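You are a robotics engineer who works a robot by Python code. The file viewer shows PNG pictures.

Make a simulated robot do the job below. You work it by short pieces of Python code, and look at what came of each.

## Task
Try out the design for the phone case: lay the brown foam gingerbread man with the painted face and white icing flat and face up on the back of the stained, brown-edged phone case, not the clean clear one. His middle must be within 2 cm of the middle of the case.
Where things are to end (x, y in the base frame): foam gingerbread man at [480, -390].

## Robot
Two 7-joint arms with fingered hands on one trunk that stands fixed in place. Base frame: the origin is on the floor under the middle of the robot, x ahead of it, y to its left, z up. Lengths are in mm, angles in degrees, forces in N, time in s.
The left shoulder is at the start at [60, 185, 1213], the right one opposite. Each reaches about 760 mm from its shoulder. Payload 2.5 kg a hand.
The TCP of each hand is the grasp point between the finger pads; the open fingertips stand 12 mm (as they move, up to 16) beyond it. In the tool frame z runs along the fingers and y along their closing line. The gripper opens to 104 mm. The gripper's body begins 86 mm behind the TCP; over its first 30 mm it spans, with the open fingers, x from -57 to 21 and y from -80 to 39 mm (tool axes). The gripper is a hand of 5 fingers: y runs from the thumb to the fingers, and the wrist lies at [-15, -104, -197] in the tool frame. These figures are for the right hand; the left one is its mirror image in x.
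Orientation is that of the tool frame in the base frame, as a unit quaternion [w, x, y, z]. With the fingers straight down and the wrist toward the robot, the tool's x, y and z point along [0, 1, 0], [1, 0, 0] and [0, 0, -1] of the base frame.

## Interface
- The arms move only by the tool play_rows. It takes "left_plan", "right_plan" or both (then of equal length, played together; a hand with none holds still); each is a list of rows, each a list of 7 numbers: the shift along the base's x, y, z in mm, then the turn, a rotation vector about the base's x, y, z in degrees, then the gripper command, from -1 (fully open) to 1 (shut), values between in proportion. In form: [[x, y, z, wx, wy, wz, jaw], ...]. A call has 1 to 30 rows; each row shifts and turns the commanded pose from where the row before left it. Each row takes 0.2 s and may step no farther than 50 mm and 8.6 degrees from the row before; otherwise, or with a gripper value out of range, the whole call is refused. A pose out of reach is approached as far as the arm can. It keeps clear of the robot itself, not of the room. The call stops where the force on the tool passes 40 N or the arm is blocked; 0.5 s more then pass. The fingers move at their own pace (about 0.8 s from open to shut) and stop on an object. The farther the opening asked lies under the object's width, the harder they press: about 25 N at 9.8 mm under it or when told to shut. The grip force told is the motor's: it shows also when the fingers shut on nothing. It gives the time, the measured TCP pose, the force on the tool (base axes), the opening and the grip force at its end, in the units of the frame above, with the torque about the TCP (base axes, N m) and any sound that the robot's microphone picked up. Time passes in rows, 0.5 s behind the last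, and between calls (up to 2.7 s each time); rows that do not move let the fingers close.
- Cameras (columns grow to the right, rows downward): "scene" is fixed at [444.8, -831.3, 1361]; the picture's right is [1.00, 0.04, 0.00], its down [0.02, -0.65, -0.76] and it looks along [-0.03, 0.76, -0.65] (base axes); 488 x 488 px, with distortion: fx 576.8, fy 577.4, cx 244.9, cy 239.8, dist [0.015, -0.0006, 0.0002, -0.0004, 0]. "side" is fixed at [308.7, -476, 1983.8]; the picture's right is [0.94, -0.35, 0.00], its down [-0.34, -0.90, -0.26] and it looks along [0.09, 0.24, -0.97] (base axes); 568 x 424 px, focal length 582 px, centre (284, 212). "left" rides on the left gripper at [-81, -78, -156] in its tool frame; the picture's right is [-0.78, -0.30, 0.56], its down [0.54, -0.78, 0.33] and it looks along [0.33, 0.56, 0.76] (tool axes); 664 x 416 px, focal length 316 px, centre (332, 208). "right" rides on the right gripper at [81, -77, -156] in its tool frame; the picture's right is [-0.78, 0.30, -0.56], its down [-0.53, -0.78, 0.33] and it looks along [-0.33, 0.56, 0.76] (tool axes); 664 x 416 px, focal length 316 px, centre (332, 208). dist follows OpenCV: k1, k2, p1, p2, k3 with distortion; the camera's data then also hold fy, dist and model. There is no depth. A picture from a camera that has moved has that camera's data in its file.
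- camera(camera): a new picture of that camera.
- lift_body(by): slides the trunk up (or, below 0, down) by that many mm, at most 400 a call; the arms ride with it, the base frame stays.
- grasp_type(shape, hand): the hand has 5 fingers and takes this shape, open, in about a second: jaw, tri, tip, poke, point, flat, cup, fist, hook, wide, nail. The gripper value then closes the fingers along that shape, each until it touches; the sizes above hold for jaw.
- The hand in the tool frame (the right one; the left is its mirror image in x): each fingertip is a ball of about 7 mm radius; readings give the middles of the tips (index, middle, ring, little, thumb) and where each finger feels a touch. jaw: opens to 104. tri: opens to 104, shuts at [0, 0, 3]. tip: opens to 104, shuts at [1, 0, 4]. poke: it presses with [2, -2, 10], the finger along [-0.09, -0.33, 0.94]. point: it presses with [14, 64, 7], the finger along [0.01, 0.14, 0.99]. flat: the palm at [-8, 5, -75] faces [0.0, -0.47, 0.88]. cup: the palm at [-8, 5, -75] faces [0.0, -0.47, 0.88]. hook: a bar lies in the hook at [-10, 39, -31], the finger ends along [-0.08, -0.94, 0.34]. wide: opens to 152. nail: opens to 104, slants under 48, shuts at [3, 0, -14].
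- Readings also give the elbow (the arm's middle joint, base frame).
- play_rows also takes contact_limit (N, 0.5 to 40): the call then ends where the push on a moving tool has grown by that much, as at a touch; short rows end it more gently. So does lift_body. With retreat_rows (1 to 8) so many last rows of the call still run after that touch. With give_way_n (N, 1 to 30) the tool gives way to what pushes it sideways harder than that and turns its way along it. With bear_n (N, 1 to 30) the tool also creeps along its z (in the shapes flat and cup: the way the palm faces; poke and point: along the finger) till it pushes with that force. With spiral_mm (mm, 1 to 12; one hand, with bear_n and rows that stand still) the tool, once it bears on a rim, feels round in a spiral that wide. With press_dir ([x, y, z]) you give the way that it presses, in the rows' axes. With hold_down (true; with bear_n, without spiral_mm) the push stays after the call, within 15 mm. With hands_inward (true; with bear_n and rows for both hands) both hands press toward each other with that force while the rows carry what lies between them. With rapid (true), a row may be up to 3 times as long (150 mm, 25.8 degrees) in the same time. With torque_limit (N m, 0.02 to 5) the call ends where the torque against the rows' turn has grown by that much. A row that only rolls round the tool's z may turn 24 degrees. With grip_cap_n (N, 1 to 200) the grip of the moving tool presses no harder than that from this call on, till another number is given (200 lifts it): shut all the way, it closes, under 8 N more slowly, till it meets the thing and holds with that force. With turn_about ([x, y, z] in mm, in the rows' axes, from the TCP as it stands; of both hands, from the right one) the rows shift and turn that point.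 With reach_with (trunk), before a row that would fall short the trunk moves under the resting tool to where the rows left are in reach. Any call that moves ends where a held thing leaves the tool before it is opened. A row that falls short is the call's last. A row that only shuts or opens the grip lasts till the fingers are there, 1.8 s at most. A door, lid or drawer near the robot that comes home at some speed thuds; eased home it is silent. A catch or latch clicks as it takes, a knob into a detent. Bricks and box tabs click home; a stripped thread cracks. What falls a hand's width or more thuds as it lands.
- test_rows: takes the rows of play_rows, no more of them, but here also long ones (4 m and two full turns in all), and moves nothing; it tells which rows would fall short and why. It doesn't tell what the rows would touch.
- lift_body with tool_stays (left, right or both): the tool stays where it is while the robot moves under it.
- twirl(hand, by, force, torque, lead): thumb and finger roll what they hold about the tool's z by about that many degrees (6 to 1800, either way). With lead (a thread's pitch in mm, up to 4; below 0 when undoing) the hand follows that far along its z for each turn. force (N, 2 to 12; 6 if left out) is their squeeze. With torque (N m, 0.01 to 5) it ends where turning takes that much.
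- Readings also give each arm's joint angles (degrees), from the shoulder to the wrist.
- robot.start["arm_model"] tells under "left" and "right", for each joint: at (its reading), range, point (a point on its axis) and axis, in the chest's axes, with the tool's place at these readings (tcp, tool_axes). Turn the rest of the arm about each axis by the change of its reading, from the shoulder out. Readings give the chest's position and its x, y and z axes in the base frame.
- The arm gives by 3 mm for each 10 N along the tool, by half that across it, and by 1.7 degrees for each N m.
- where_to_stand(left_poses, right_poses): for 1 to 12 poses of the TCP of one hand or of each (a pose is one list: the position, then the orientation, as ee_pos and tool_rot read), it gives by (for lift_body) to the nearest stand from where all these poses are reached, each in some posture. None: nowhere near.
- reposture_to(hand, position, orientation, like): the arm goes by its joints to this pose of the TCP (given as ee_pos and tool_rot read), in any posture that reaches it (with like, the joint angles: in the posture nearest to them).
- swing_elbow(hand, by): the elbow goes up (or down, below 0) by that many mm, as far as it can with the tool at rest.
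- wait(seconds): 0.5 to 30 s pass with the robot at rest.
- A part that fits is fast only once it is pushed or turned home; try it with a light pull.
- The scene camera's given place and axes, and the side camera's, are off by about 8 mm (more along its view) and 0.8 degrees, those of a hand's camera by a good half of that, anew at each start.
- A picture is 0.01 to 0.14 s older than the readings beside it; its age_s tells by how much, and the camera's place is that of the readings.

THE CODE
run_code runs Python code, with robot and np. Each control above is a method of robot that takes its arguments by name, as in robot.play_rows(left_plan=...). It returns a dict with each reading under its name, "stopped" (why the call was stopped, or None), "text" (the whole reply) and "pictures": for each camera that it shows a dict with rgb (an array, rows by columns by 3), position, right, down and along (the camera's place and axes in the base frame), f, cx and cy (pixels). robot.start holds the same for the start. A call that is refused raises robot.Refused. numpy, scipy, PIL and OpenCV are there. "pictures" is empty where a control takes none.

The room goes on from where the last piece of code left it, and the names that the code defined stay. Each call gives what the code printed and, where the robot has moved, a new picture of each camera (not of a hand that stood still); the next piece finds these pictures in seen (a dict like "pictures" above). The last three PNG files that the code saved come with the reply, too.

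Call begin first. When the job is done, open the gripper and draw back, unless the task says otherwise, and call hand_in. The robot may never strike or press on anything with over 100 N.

Request:
begin()

```text
The code runs in /workdir/runs/start0.
clock: 0.0
left_ee_pos: [384.2, -0.5, 960.7]
left_tool_rot: [-0.001, 0.708, 0.707, 0.0]
left_force: [0.8, -0.8, 0.4]
left_ft_torque: [-0.03, -0.04, -0.01]
left_opening: 103.7
left_grip_force: 0.1
left_shape: jaw
left_fingertips: [[-5.9, 58.5, 2.2], [11.0, 58.9, 4.3], [27.0, 60.0, 0.2], [42.8, 57.2, -19.4], [0.6, -59.6, 2.1]]
left_joint angles: [21.0, -3.5, -41.1, 124.4, -14.2, -113.7, 33.6]
left_elbow: [169.3, 155.5, 965.1]
right_ee_pos: [315.6, -325.7, 970.2]
right_tool_rot: [0.0, 0.706, 0.708, 0.0]
right_force: [0.9, 0.0, 0.1]
right_ft_torque: [0.01, 0.02, -0.02]
right_opening: 103.3
right_grip_force: 0.0
right_shape: jaw
right_fingertips: [[6.1, 58.0, 3.1], [-10.9, 59.0, 3.9], [-28.3, 58.9, 0.5], [-43.0, 56.5, -19.1], [-0.3, -59.4, 1.9]]
right_joint angles: [-42.8, 54.1, 46.3, 139.7, 58.0, -72.9, 20.9]
right_elbow: [-29.1, -414.9, 1094.3]
trunk travel left (down, up): [-608.0, 332.0]
chest position: [0.5, -0.4, 1213.0]
chest axes: [[1.0, -0.0002, 0.0], [0.0002, 1.0, 0.0], [0.0, 0.0, 1.0]]
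at 0 s; pictures: scene, right, left, side
```

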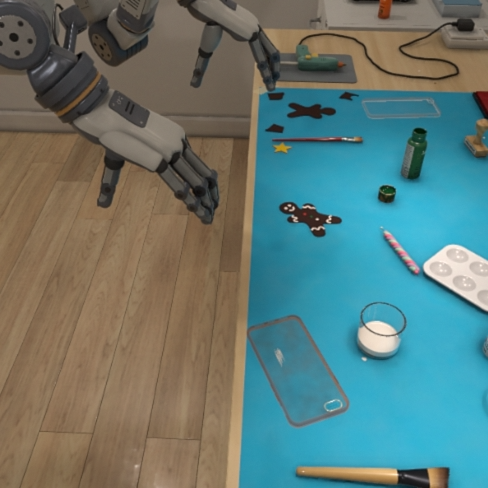

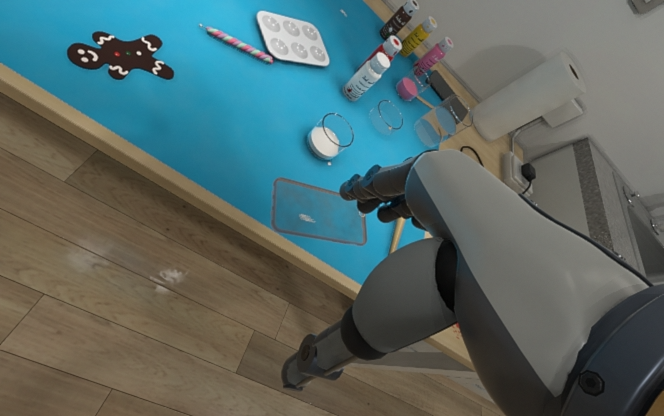

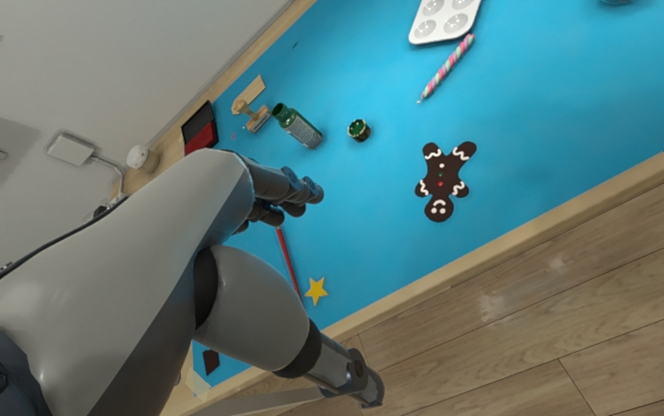

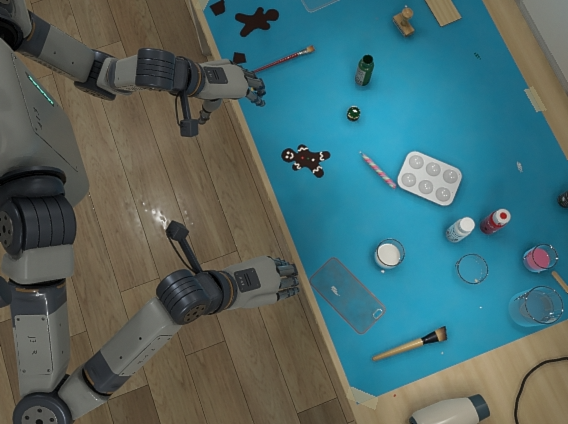

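```python
import numpy as np, cv2
from PIL import Image
S=robot.start
print(S.keys())
for k,p in S['pictures'].items():
    print(k,{a:(b if a!='rgb' else b.shape) for a,b in p.items()})
print(S['arm_model'])
def crop(p,x0,y0,x1,y1,s,name):
    im=Image.fromarray(p['rgb'][y0:y1,x0:x1].astype(np.uint8)).resize(((x1-x0)*s,(y1-y0)*s),Image.BICUBIC)
    im.save(name)
P=S['pictures']
crop(P['scene'],230,180,430,440,4,'a.png')
crop(P['side'],260,120,440,350,4,'b.png')
crop(P['right'],50,10,390,260,3,'c.png')
```

```text
dict_keys(['stopped', 'text', 'clock', 'left_ee_pos', 'left_tool_rot', 'left_force', 'left_ft_torque', 'left_opening', 'left_grip_force', 'left_shape', 'left_fingertips', 'left_joint angles', 'left_elbow', 'right_ee_pos', 'right_tool_rot', 'right_force', 'right_ft_torque', 'right_opening', 'right_grip_force', 'right_shape', 'right_fingertips', 'right_joint angles', 'right_elbow', 'trunk travel left (down, up)', 'chest position', 'chest axes', 'pictures', 'arm_model'])
scene {'position': array([ 444.8, -831.3, 1361. ]), 'right': array([0.9994, 0.0359, 0.    ]), 'down': array([ 0.0233, -0.649 , -0.7604]), 'along': array([-0.0273,  0.7599, -0.6494]), 'f': 576.8, 'cx': 244.9, 'cy': 239.8, 'fy': 577.4, 'dist': array([ 0.015 , -0.0006,  0.0002, -0.0004,  0.    ]), 'model': 'radial', 'age_s': 0.043, 'rgb': (488, 488, 3)}
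right {'position': array([ 236.5, -244.2, 1126.3]), 'right': array([ 0.2983, -0.7752,  0.5569]), 'down': array([-0.7751, -0.5372, -0.3325]), 'along': array([ 0.557 , -0.3324, -0.7611]), 'f': 316.2, 'cx': 332.0, 'cy': 208.0, 'age_s': 0.046, 'rgb': (416, 664, 3)}
left {'position': array([ 307.4,  -81.3, 1117.3]), 'right': array([-0.2962, -0.7767, -0.556 ]), 'down': array([-0.7769,  0.5344, -0.3327]), 'along': array([ 0.5556,  0.3335, -0.7617]), 'f': 316.2, 'cx': 332.0, 'cy': 208.0, 'age_s': 0.046, 'rgb': (416, 664, 3)}
side {'position': array([ 308.7, -476. , 1983.8]), 'right': array([ 0.936, -0.352,  0.   ]), 'down': array([-0.3402, -0.9047, -0.2563]), 'along': array([ 0.0902,  0.2399, -0.9666]), 'f': 582.5, 'cx': 284.0, 'cy': 212.0, 'age_s': 0.035, 'rgb': (424, 568, 3)}
{'left': {'at': [21.02, -3.46, -41.11, 124.42, -14.21, -113.75, 33.64], 'range': [[-66.0, 170.0], [-23.0, 147.0], [-147.0, 147.0], [2.0, 144.0], [-164.0, 164.0], [-115.0, 115.0], [-172.0, 172.0]], 'point': [[60.0, 126.2, 0.0], [60.0, 185.0, 0.0], [89.0, 180.1, -75.5], [170.4, 155.6, -245.4], [214.6, 104.9, -192.4], [279.3, 15.3, -54.5], [312.4, 15.3, -98.4]], 'axis': [[0.0, -1.0, 0.0], [0.9335, 0.0, 0.3586], [-0.358, 0.0604, 0.9318], [-0.6301, -0.7521, -0.1933], [-0.3662, 0.5072, -0.7801], [-0.4426, -0.8324, -0.3335], [-0.6018, 0.0, 0.7987]], 'slides': [False, False, False, False, False, False, False], 'tcp': [383.8, 0.3, -251.8], 'tool_axes': [[0.0002, 1.0, 0.0001], [1.0, -0.0002, -0.0001], [-0.0001, 0.0001, -1.0]]}, 'right': {'at': [-42.82, 54.05, 46.3, 139.69, 58.0, -72.9, 20.94], 'range': [[-66.0, 170.0], [-23.0, 147.0], [-147.0, 147.0], [2.0, 144.0], [-164.0, 164.0], [-115.0, 115.0], [-172.0, 172.0]], 'point': [[60.0, -126.2, 0.0], [60.0, -185.0, 0.0], [27.7, -250.6, -34.9], [-29.6, -412.1, -117.1],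 [53.0, -400.5, -98.1], [210.3, -339.9, -44.7], [243.4, -339.9, -88.6]], 'axis': [[0.0, -1.0, 0.0], [-0.7334, 0.0, 0.6798], [-0.399, -0.8096, -0.4305], [-0.15, -0.4056, 0.9017], [0.8895, 0.3428, 0.3022], [0.2865, -0.9335, 0.2155], [0.6018, 0.0004, -0.7986]], 'slides': [False, False, False, False, False, False, False], 'tcp': [314.7, -324.9, -241.9], 'tool_axes': [[-0.0012, 1.0, -0.0004], [1.0, 0.0012, 0.0], [0.0, -0.0004, -1.0]]}}
at 0 s; pictures: a.png, b.png, c.png
```

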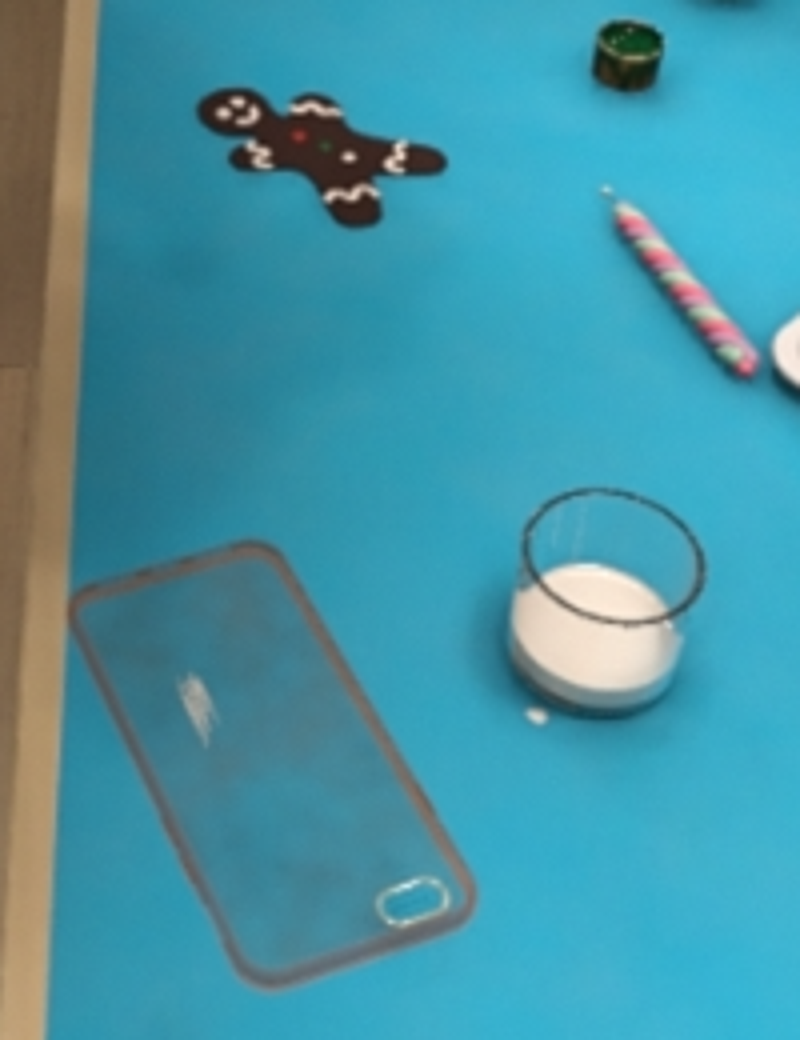

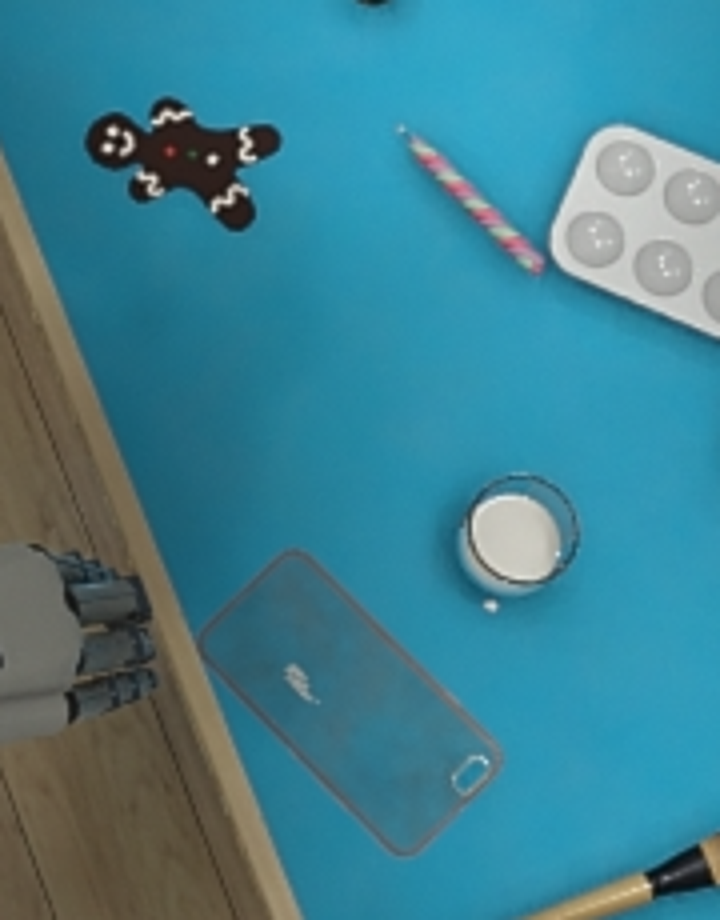

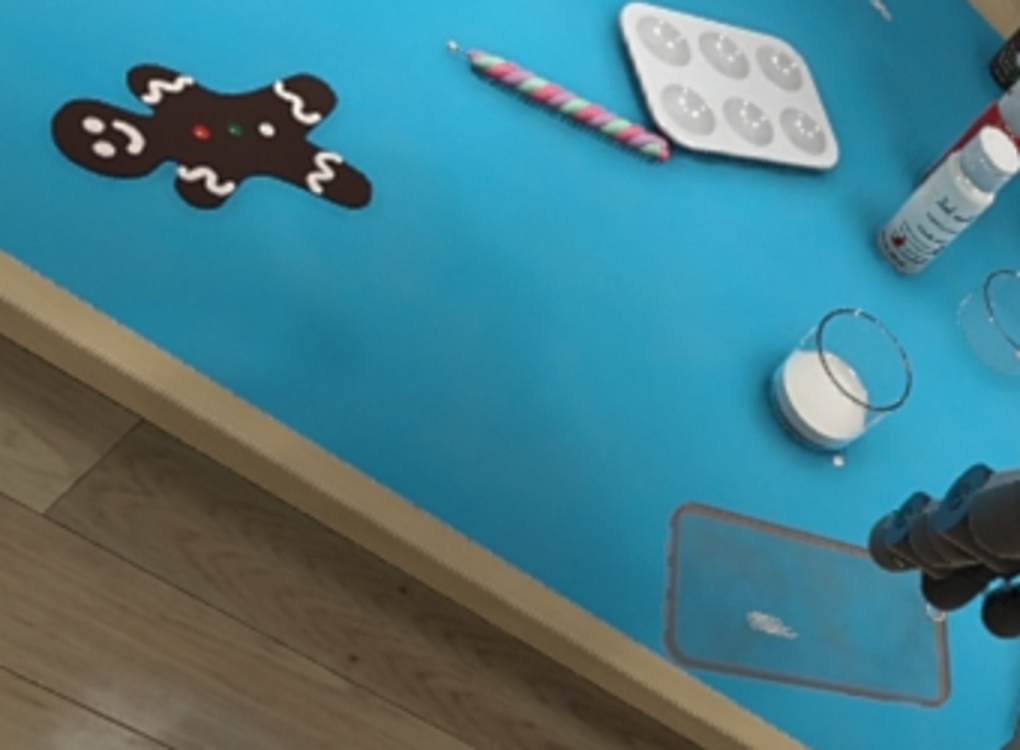

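```python
def ray(p,u,v):
    fx=p['f']; fy=p.get('fy',fx)
    x=(u-p['cx'])/fx; y=(v-p['cy'])/fy
    if 'dist' in p:
        K=np.array([[fx,0,p['cx']],[0,fy,p['cy']],[0,0,1.]])
        x,y=cv2.undistortPoints(np.array([[[u,v]]],float),K,np.array(p['dist'],float))[0,0]
    d=np.array(p['along'])+x*np.array(p['right'])+y*np.array(p['down'])
    return np.array(p['position'],float),d/np.linalg.norm(d)
def tri(obs):
    A=np.zeros((3,3));b=np.zeros(3);R=[]
    for p,u,v in obs:
        o,d=ray(p,u,v);M=np.eye(3)-np.outer(d,d);A+=M;b+=M@o;R.append((o,M))
    X=np.linalg.solve(A,b)
    return X,[round(float(np.linalg.norm(M@(X-o))),1) for o,M in R]
def onz(p,u,v,z):
    o,d=ray(p,u,v);return o+d*(z-o[2])/d[2]
def proj(p,X):
    d=np.array(X,float)-p['position'];z=d@p['along'];x=d@p['right']/z;y=d@p['down']/z
    if 'dist' in p:
        k1,k2,p1,p2,k3=p['dist'];r=x*x+y*y;c=1+k1*r+k2*r*r+k3*r**3
        x,y=x*c+2*p1*x*y+p2*(r+2*x*x),y*c+p1*(r+2*y*y)+2*p2*x*y
    return np.array([p['cx']+p['f']*x,p['cy']+p.get('fy',p['f'])*y])
np.set_printoptions(precision=1,suppress=True)
sc=lambda u,v:(P['scene'],230+(u+.5)/4-.5,180+(v+.5)/4-.5)
sd=lambda u,v:(P['side'],260+(u+.5)/4-.5,120+(v+.5)/4-.5)
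rt=lambda u,v:(P['right'],50+(u+.5)/3-.5,10+(v+.5)/3-.5)
print('red',tri([sc(299,136),sd(170,152),rt(202,132),(P['left'],440.5,184)]))
print('white',tri([sc(349,157),sd(212,159),rt(267,130),(P['left'],441.5,166)]))
print('red hands',tri([rt(202,132),(P['left'],440.5,184)]))
print('pen tip',tri([sc(607,191),sd(402,129),rt(452,46)]))
print('drop',tri([sc(537,716),sd(491,606),rt(839,461)]))
print('smear',tri([sc(197,706),sd(298,683),rt(770,624)]))
print('hole',tri([sc(413,902),sd(471,774)]))
crop(P['left'],400,130,500,230,8,'a.png')
```

```text
red (array([508.1, -71.3, 765.2]), [10.0, 4.1, 3.7, 5.2])
white (array([528.5, -83.8, 764.6]), [9.6, 4.3, 4.0, 4.8])
red hands (array([508.6, -72.1, 759. ]), [2.8, 2.8])
pen tip (array([ 632.6, -106.6,  770.5]), [6.6, 4.5, 4.0])
drop (array([ 573.6, -367.7,  766.9]), [6.7, 2.8, 4.4])
smear (array([ 464.3, -368.6,  768. ]), [7.8, 3.9, 4.1])
hole (array([ 528.5, -444.4,  781.6]), [4.3, 4.3])
at 0 s; pictures: a.png
```

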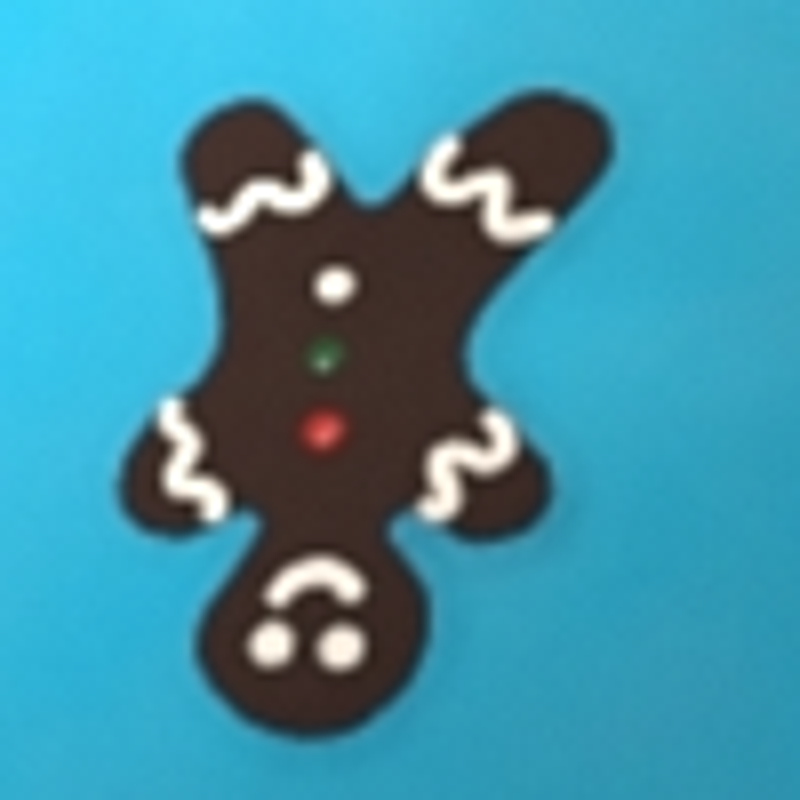

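```python
def ortho(p,x0,x1,y0,y1,z,s=4,grid=20):
    # picture: right = +x, up = +y
    xs=np.arange(x0,x1,1/s); ys=np.arange(y1,y0,-1/s)
    X,Y=np.meshgrid(xs,ys)
    D=np.stack([X,Y,np.full_like(X,z)],-1)-p['position']
    zz=D@p['along'];x=D@p['right']/zz;y=D@p['down']/zz
    if 'dist' in p:
        k1,k2,p1,p2,k3=p['dist'];r=x*x+y*y;c=1+k1*r+k2*r*r+k3*r**3
        x,y=x*c+2*p1*x*y+p2*(r+2*x*x),y*c+p1*(r+2*y*y)+2*p2*x*y
    u=p['cx']+p['f']*x;v=p['cy']+p.get('fy',p['f'])*y
    im=cv2.remap(p['rgb'].astype(np.uint8),u.astype(np.float32),v.astype(np.float32),cv2.INTER_CUBIC)
    if grid:
        ov=im.copy()
        for gx in range(int(np.ceil(x0/grid))*grid,int(x1),grid):
            c=int((gx-x0)*s);cv2.line(ov,(c,0),(c,im.shape[0]),(255,255,0),1)
        for gy in range(int(np.ceil(y0/grid))*grid,int(y1),grid):
            c=int((y1-gy)*s);cv2.line(ov,(0,c),(im.shape[1],c),(255,255,0),1)
        im=cv2.addWeighted(im,.7,ov,.3,0)
        for gx in range(int(np.ceil(x0/grid))*grid,int(x1),grid):
            cv2.putText(im,str(gx),(int((gx-x0)*s)+1,10),0,.35,(255,255,255),1)
        for gy in range(int(np.ceil(y0/grid))*grid,int(y1),grid):
            cv2.putText(im,str(gy),(0,int((y1-gy)*s)-2),0,.35,(255,255,255),1)
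    return im
def save(ims,name,cols=2):
    rows=[np.hstack(ims[i:i+cols]) for i in range(0,len(ims),cols)]
    Image.fromarray(np.vstack(rows)).save(name)
save([ortho(P[k],440,590,-140,-10,762) for k in ['left','right','scene','side']],'a.png')
save([ortho(P[k],400,620,-490,-290,765,s=3) for k in ['right','scene','side']],'b.png',3)
```

```text
at 0 s; pictures: a.png, b.png
```

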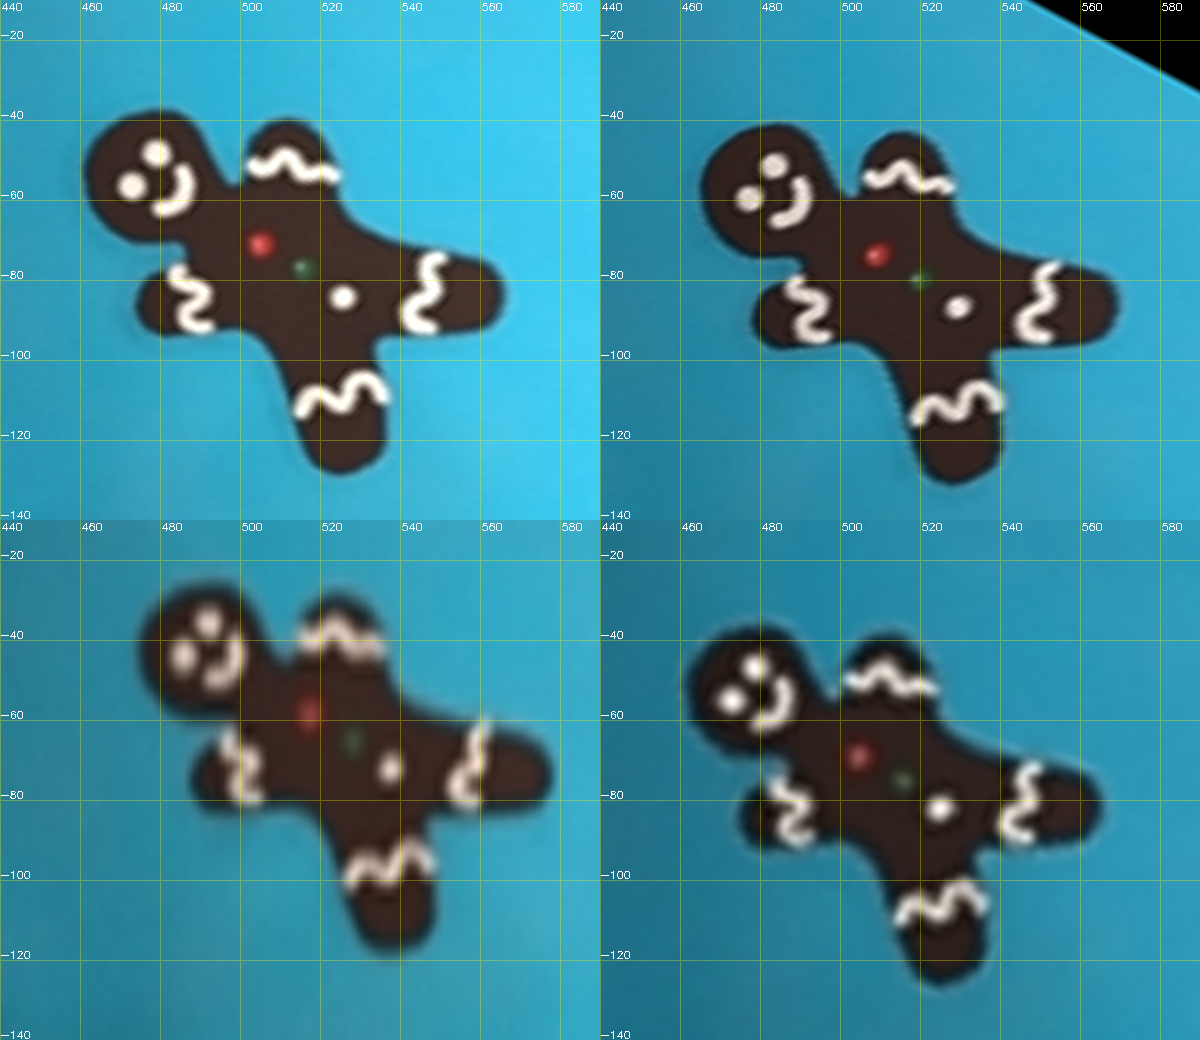

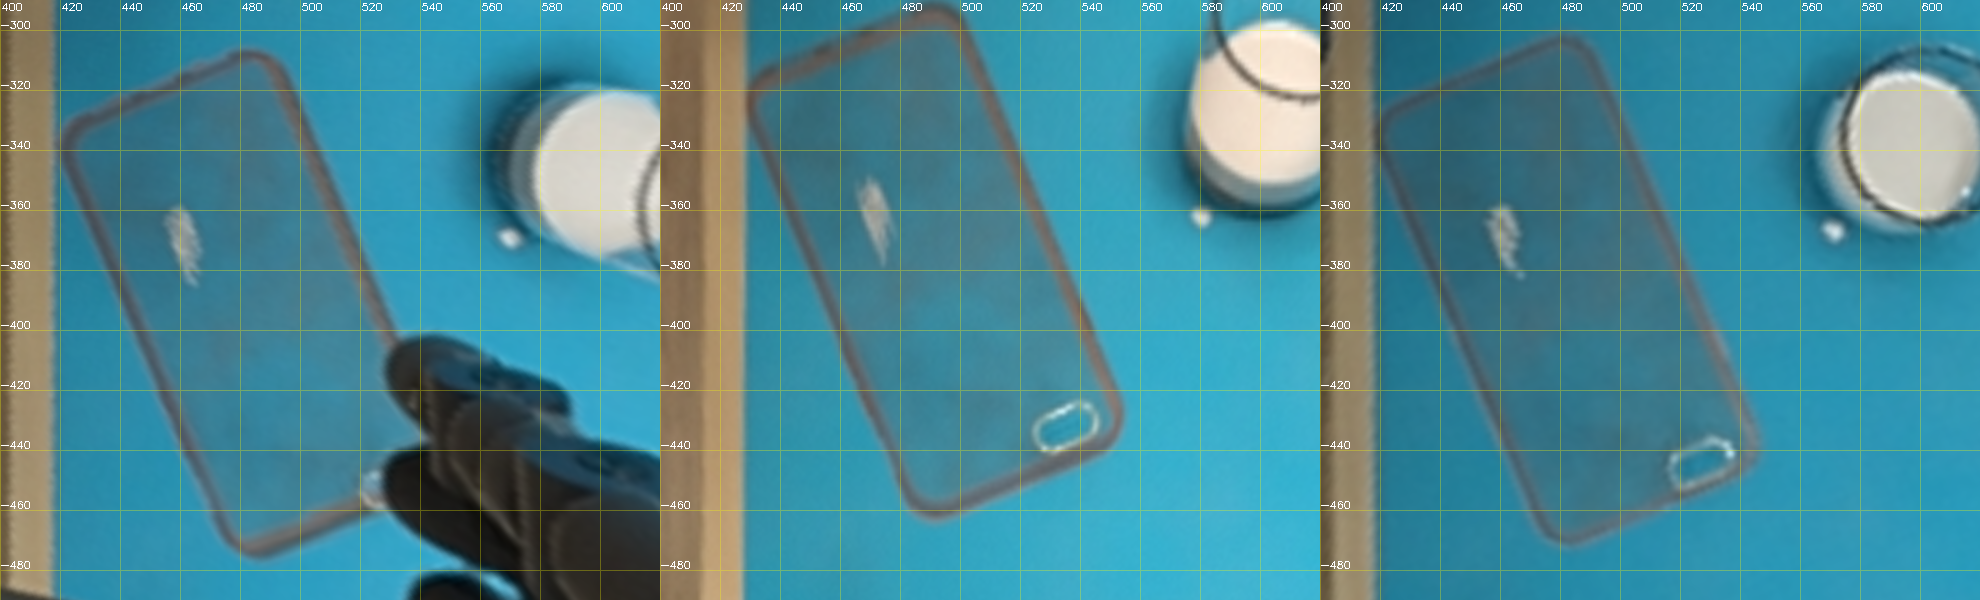

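```python
from scipy.spatial.transform import Rotation as Rot
last=dict(S)
def upd(r):
    global last
    last.update({k:v for k,v in r.items() if k!='pictures'})
    return r
def q2R(q): return Rot.from_quat([q[1],q[2],q[3],q[0]])
def R2q(R):
    q=R.as_quat();return [q[3],q[0],q[1],q[2]]
R0=Rot.from_matrix(np.array([[0,1,0],[1,0,0],[0,0,-1.]]).T)
def Ryaw(a): return Rot.from_euler('z',a,degrees=True)*R0
def pose(h): return np.array(last[h+'_ee_pos'],float),q2R(last[h+'_tool_rot'])
def rows_to(h,pos,R,g,step=30,astep=6,frm=None):
    p0,Rc=frm if frm else pose(h)
    d=np.array(pos,float)-p0
    w=(R*Rc.inv()).as_rotvec(degrees=True) if R is not None else np.zeros(3)
    n=max(1,int(np.ceil(max(np.linalg.norm(d)/step,np.linalg.norm(w)/astep))))
    return [[*map(float,d/n),*map(float,w/n),float(g)] for _ in range(n)]
def play(h,rows,**k):
    return upd(robot.play_rows(**{h+'_plan':rows},**k))
def show(h,r=None):
    r=r or last
    p,R=pose(h)
    print('stopped',r.get('stopped'),'| pos',p,'yaw/tilt',(R*R0.inv()).as_euler('zyx',degrees=True),'F',r[h+'_force'],'T',r[h+'_ft_torque'],'open',r[h+'_opening'],'grip',r[h+'_grip_force'])
def G(o): return 1-2*o/104
rows=rows_to('left',[370,200,980],Ryaw(-25),-1)
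print(robot.test_rows(left_plan=rows)['text'])
r=play('left',rows);show('left')
r=upd(robot.grasp_type(shape='nail',hand='right'));print(r['text'])
for o in [60,48,44,35,25,46]:
    r=play('right',[[0,0,0,0,0,0,G(o)]]*3)
    print(o,r['right_opening'],r['right_fingertips'])
```

```text
every row is in reach
left fingertips at the last pose, as now bent (base frame): [[420.0, 171.0, 978.0], [428.0, 186.0, 977.0], [436.0, 201.0, 981.0], [440.0, 215.0, 1000.0], [316.0, 225.0, 979.0]]
stopped None | pos [369.2 200.4 982. ] yaw/tilt [-25.   -0.2  -0. ] F [0.4, 0.5, 0.0] T [-0.03, -0.01, 0.03] open 103.7 grip 0.0
clock: 2.9
left_ee_pos: [369.2, 200.1, 981.7]
left_tool_rot: [0.001, 0.843, 0.537, 0.001]
left_force: [0.3, -1.2, -0.2]
left_ft_torque: [0.01, -0.01, -0.03]
left_opening: 103.7
left_grip_force: 0.1
left_shape: jaw
left_fingertips: [[-5.9, 58.5, 2.2], [11.0, 58.9, 4.3], [27.0, 60.0, 0.2], [42.8, 57.2, -19.4], [0.6, -59.6, 2.1]]
left_joint angles: [8.2, 36.4, 5.6, 136.0, 50.1, -98.3, 5.1]
left_elbow: [110.7, 345.2, 998.8]
right_ee_pos: [315.6, -325.7, 970.3]
right_tool_rot: [0.0, 0.707, 0.707, 0.0]
right_force: [-0.8, 0.0, -0.6]
right_ft_torque: [-0.03, 0.01, 0.03]
right_opening: 103.1
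right_grip_force: 0.1
right_shape: nail
right_fingertips: [[1.0, 58.3, 3.3], [-9.2, -2.8, -43.3], [-24.3, -6.9, -50.0], [-36.4, -7.8, -55.9], [-0.3, -59.4, 1.9]]
right_joint angles: [-42.8, 54.1, 46.4, 139.7, 58.1, -73.0, 21.0]
right_elbow: [-28.8, -413.5, 1095.7]
trunk travel left (down, up): [-608.0, 332.0]
chest position: [0.5, -0.4, 1212.5]
chest axes: [[1.0, 0.0, 0.0], [0.0, 1.0, 0.0], [0.0, 0.0, 1.0]]
60 59.7 [[0.0, 37.0, -4.9], [-9.1, -3.2, -47.1], [-25.2, -7.0, -54.9], [-35.5, -8.6, -61.5], [-0.4, -38.8, -6.4]]
48 48.6 [[0.7, 30.8, -13.4], [-9.1, -3.2, -47.1], [-25.2, -7.0, -54.9], [-36.1, -7.4, -62.9], [0.9, -30.5, -13.4]]
44 43.2 [[0.7, 29.4, -13.9], [-9.0, -4.0, -47.3], [-25.2, -7.0, -54.9], [-37.3, -8.3, -60.7], [1.0, -29.4, -14.2]]
35 35.5 [[1.7, 25.3, -13.9], [-9.0, -4.0, -47.3], [-25.2, -7.0, -54.9], [-36.1, -7.7, -62.4], [0.7, -26.0, -14.7]]
25 24.6 [[2.1, 19.8, -13.3], [-9.0, -4.0, -47.3], [-25.2, -7.0, -54.9], [-35.4, -7.6, -62.3], [2.0, -19.7, -14.4]]
46 46.0 [[1.6, 29.3, -13.5], [-9.0, -4.0, -47.3], [-25.2, -7.0, -54.9], [-35.4, -7.6, -62.3], [0.7, -31.3, -13.6]]
at 10 s; pictures: scene, right, left, side
```

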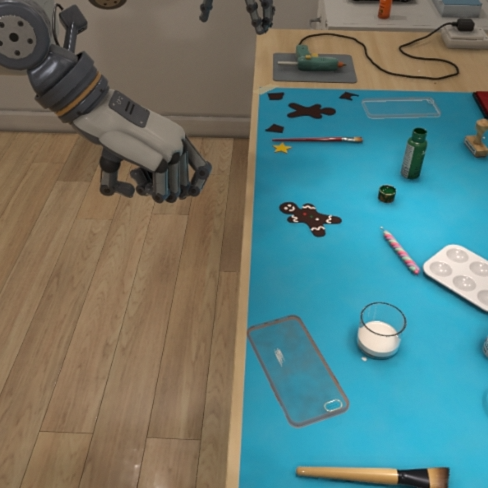

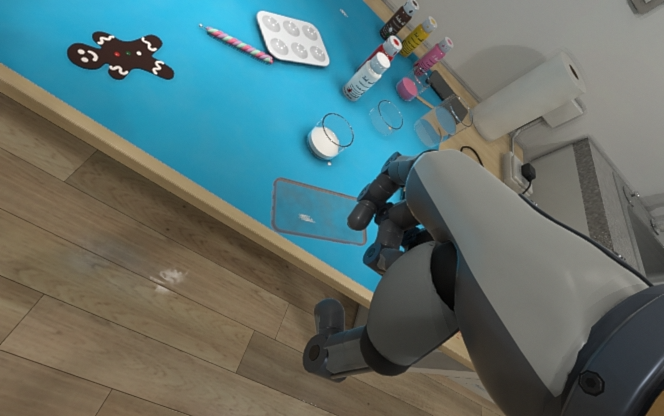

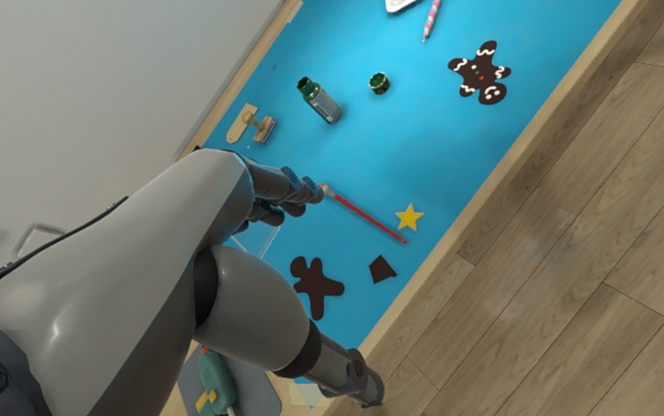

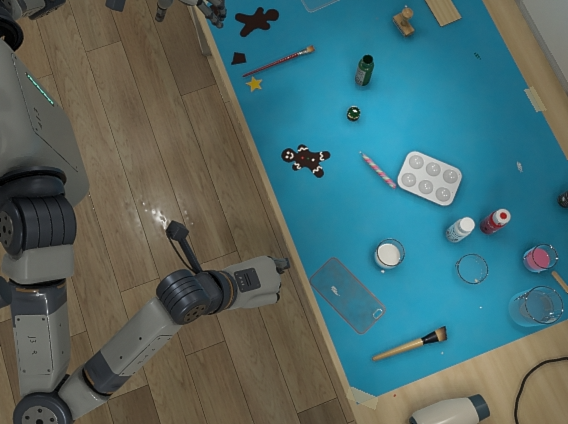

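```python
P1=dict(seen)
g=G(46)
rows=rows_to('right',[516,-80,900],Ryaw(56),g)
t=rows+[[0,0,-150,0,0,0,g],[0,0,80,0,0,0,g],[-35,-310,0,0,0,-35,g],[0,0,-70,0,0,0,g]]
tt=robot.test_rows(right_plan=t);print(tt['text'])
if 'every row is in reach' in tt['text']:
    r=play('right',rows);show('right');print(r['right_joint angles'],r['right_elbow'])
```

```text
every row is in reach
right fingertips at the last pose, as now bent (base frame): [[508.0, -378.0, 775.0], [479.0, -399.0, 808.0], [482.0, -415.0, 816.0], [485.0, -426.0, 823.0], [451.0, -400.0, 775.0]]
stopped None | pos [516.2 -80.7 901.7] yaw/tilt [56.3  0.1  0. ] F [-0.7, 0.0, -0.5] T [0.01, 0.01, 0.01] open 46.0 grip 0.0
[44.9, 27.1, -40.1, 82.1, 62.0, -70.4, -25.7] [245.9, -296.9, 1051.1]
at 13 s; pictures: scene, right, side
```

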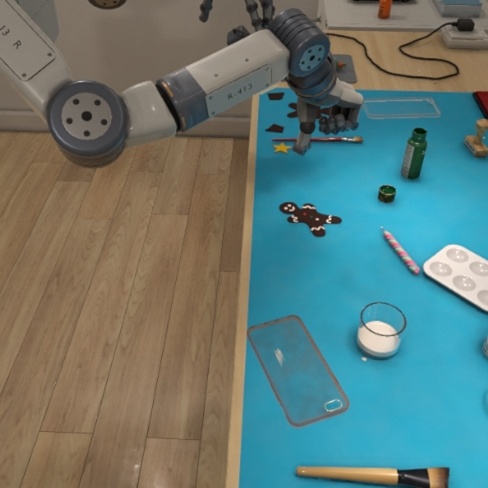

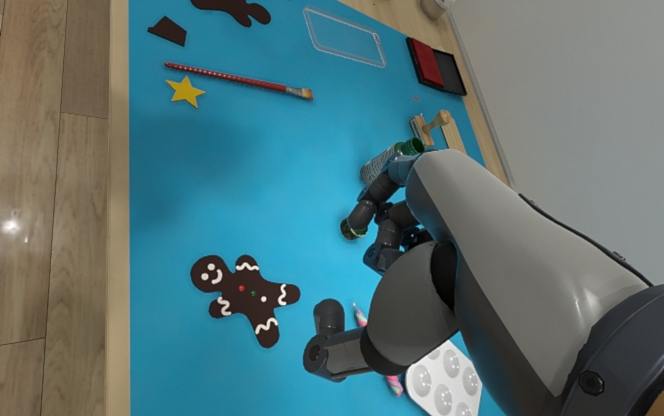

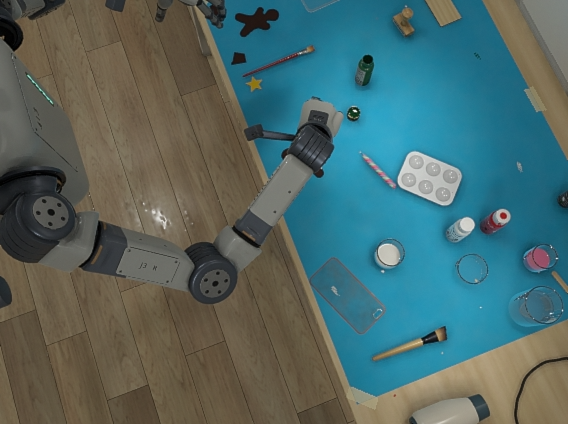

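```python
P2=dict(seen)
r=play('right',rows_to('right',[516,-80,800],Ryaw(56),g,step=20)+[[0,0,0,0,0,0,g]]*2);show('right')
P3={k:robot.camera(camera=k)['pictures'][k] for k in ['right','left']}
def red(p,X=(508,-72,762),rad=14):
    u,v=proj(p,X);u=int(u);v=int(v)
    im=p['rgb'][v-rad:v+rad+1,u-rad:u+rad+1].astype(float)
    w=np.clip(im[...,0]-np.maximum(im[...,1],im[...,2])-40,0,None)
    yy,xx=np.mgrid[v-rad:v+rad+1,u-rad:u+rad+1]
    return p,(w*xx).sum()/w.sum(),(w*yy).sum()/w.sum()
obs=[red(p) for p in [P['right'],P2['right'],P3['right'],P['left'],P1['left']]]
print([o[1:] for o in obs])
print(tri(obs[:3]),tri(obs[3:]),tri(obs))
save([ortho(p,440,590,-140,-10,762) for p in [P2['right'],P3['right']]],'a.png')
```

```text
stopped None | pos [513.6 -78.7 797.1] yaw/tilt [55.8  0.1  0.1] F [0.6, 0.0, 0.1] T [-0.02, 0.04, -0.02] open 46.0 grip 0.0
[(np.float64(116.65058949624866), np.float64(53.553054662379424)), (np.float64(241.17616240995415), np.float64(287.7085789129011)), (np.float64(295.8894821142552), np.float64(269.2103577148959)), (np.float64(439.8847402597403), np.float64(183.30194805194805)), (np.float64(480.83180026281207), np.float64(77.44678055190539))]
(array([510.1, -72.6, 759.6]), [0.9, 0.5, 1.3]) (array([506.6, -71. , 758.7]), [0.3, 0.3]) (array([509.7, -72. , 757.5]), [2.4, 1.6, 0.4, 2.1, 2.3])
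at 15 s; pictures: scene, right, side, a.png
```

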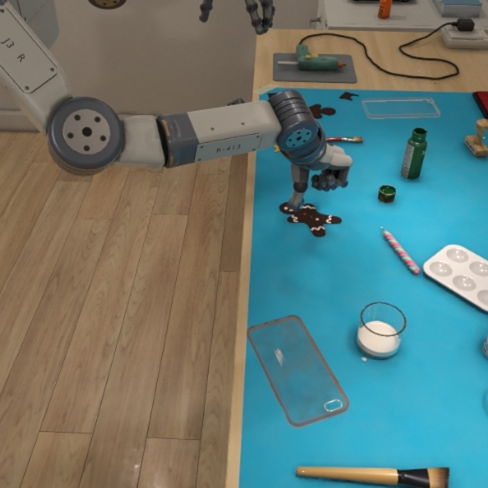

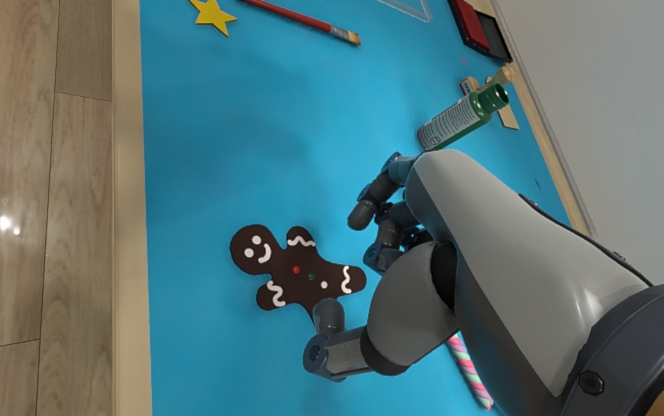

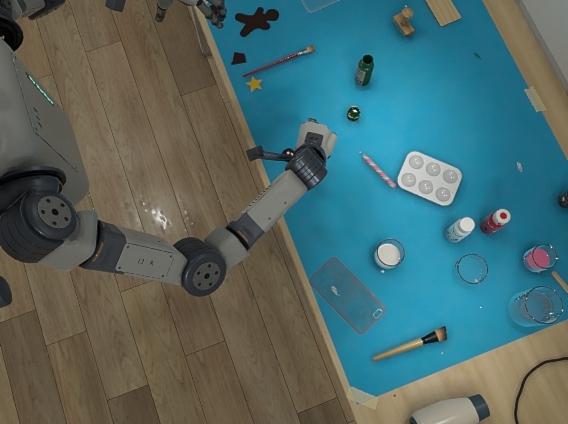

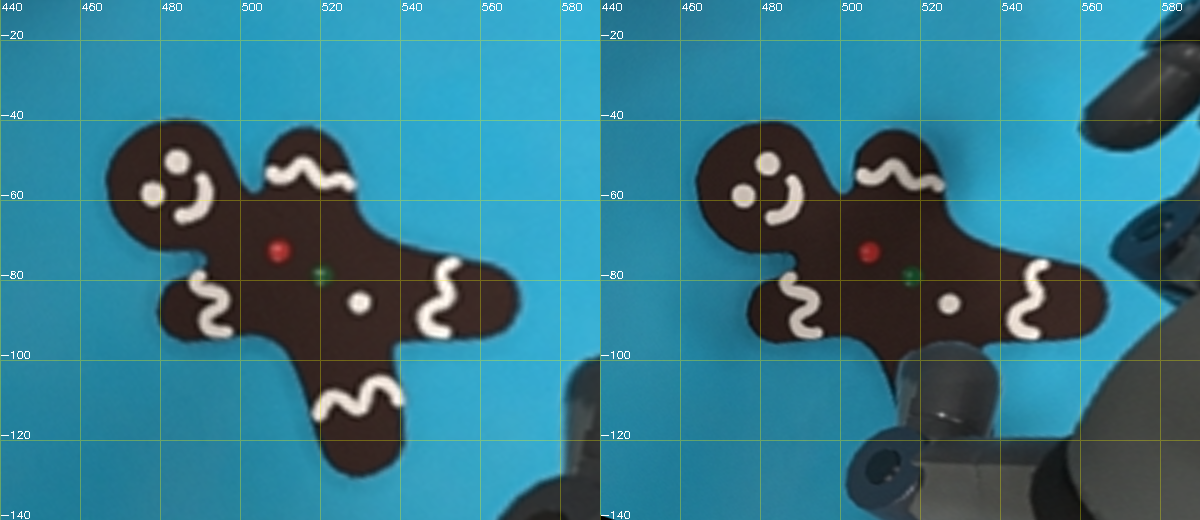

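```python
from scipy import ndimage as ni
def manmask(p,z,box=(440,590,-140,-10),s=4):
    im=ortho(p,*box,z,s=s,grid=0).astype(int)
    m=(im[...,2]-im[...,0])<55
    m=ni.binary_fill_holes(m)
    L,n=ni.label(m); c=L[L.shape[0]//2,L.shape[1]//2]
    return im,L==c
for p in [P2['right'],P['right'],P['left'],P1['left']]:
    im,m=manmask(p,757)
    yy,xx=np.nonzero(m);X=440+xx/4;Y=-10-yy/4
    c=np.array([X.mean(),Y.mean()])
    cs=cv2.findContours(m.astype(np.uint8),cv2.RETR_EXTERNAL,cv2.CHAIN_APPROX_NONE)[0]
    C=max(cs,key=len)[:,0];C=np.c_[440+C[:,0]/4,-10-C[:,1]/4]
    A=C[np.linalg.norm(C-(c+[16,12]),axis=1)<14];B=C[np.linalg.norm(C-(c+[-6,-18]),axis=1)<12]
    D=np.linalg.norm(A[:,None]-B[None],axis=2);i,j=np.unravel_index(D.argmin(),D.shape)
    print('centroid',c,'area',m.sum()/16,'waist',A[i],B[j],round(D.min(),1),'mid',(A[i]+B[j])/2,'ang',np.degrees(np.arctan2(*(A[i]-B[j])[::-1])))
im=ortho(P3['right'],460,590,-140,-20,757,s=8,grid=10);Image.fromarray(im).save('a.png')
print(last['right_fingertips'])
```

```text
centroid [516.9 -78.3] area 4423.875 waist [535.5 -67. ] [511.8 -96.2] 37.7 mid [523.6 -81.6] ang 50.9245819819825
centroid [518.  -77.9] area 4480.875 waist [535.5 -65.5] [512.2 -95.5] 38.0 mid [523.9 -80.5] ang 52.224315694045345
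centroid [513.2 -77.1] area 4465.875 waist [531.5 -65.5] [508.2 -95.2] 37.8 mid [519.9 -80.4] ang 51.9919253466678
centroid [512.3 -77.1] area 4364.3125 waist [531.5 -66.5] [507.2 -95. ] 37.4 mid [519.4 -80.8] ang 49.60629785064186
[[1.6, 29.3, -13.5], [-9.0, -4.0, -47.3], [-25.2, -7.0, -54.9], [-35.4, -7.6, -62.3], [0.7, -31.3, -13.6]]
at 15 s; pictures: a.png
```

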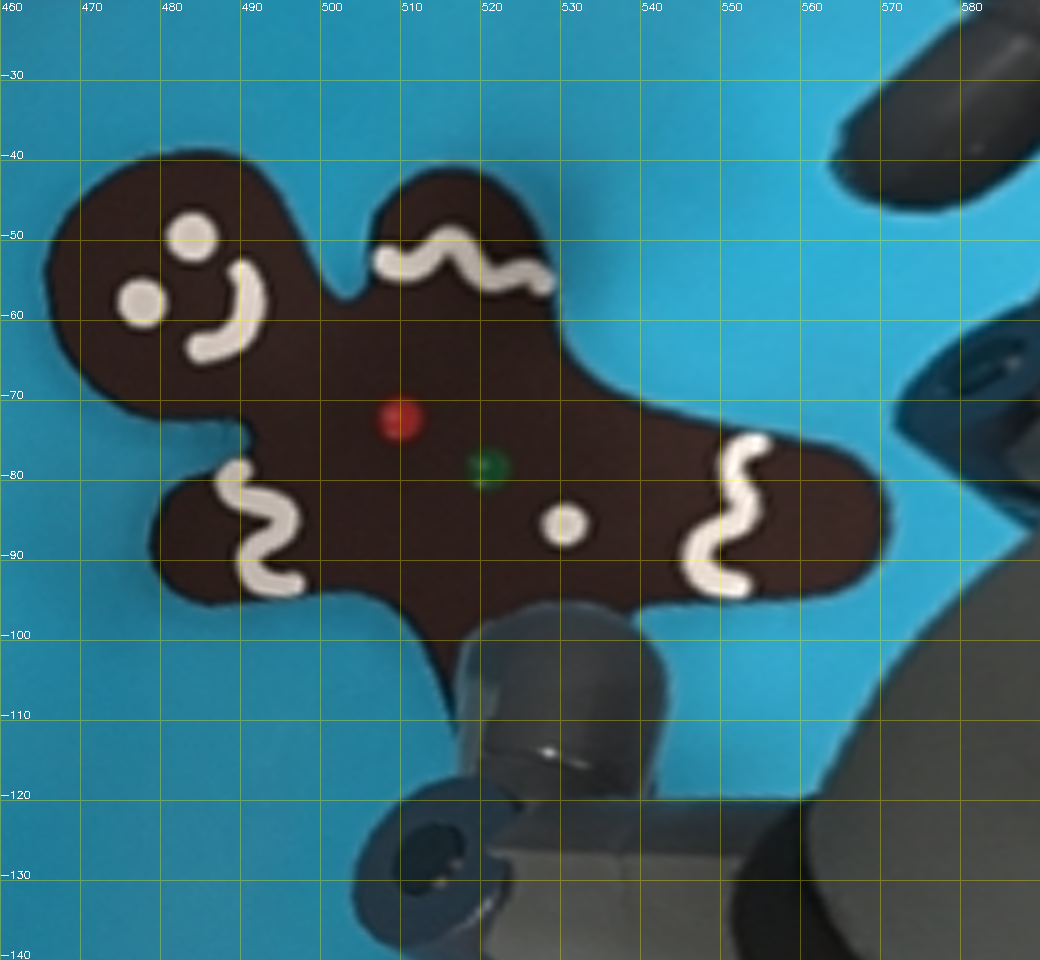

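```python
g=G(47.5)
r=play('right',rows_to('right',[521.5,-81.3,766],Ryaw(52),g,step=8)+[[0,0,0,0,0,0,g]]*2);show('right');print(r['right_fingertips'])
def tips(h='right'):
    p,R=pose(h);T=np.array(last[h+'_fingertips']);return p+R.apply(T[0]),p+R.apply(T[4])
print(tips())
P4={k:robot.camera(camera=k)['pictures'][k] for k in ['right','left','scene']}
def marked(p,pts,x0,y0,x1,y1,s):
    im=np.array(Image.fromarray(p['rgb'][y0:y1,x0:x1].astype(np.uint8)).resize(((x1-x0)*s,(y1-y0)*s),Image.BICUBIC))
    for X,col in pts:
        u,v=proj(p,X);cv2.circle(im,(int((u-x0+.5)*s),int((v-y0+.5)*s)),4,col,-1)
    return im
a,b=tips()
pts=[(a,(255,0,0)),(b,(255,0,0)),([a[0],a[1],755],(255,255,0)),([b[0],b[1],755],(255,255,0))]
Image.fromarray(marked(P4['right'],pts,220,170,420,390,4)).save('a.png')
Image.fromarray(marked(P4['left'],pts,420,0,560,130,6)).save('b.png')
```

```text
stopped None | pos [521.2 -82.6 767.9] yaw/tilt [51.7 -0.  -0.3] F [-0.8, -0.5, 1.3] T [-0.04, 0.01, -0.02] open 46.7 grip 0.1
[[1.3, 31.0, -13.8], [-9.0, -4.0, -47.3], [-25.2, -7.0, -54.9], [-35.4, -7.6, -62.3], [0.7, -31.3, -13.6]]
(array([539.4, -57.4, 781.6]), array([ 501.3, -106.7,  781.6]))
at 16 s; pictures: scene, right, side, a.png, b.png
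```

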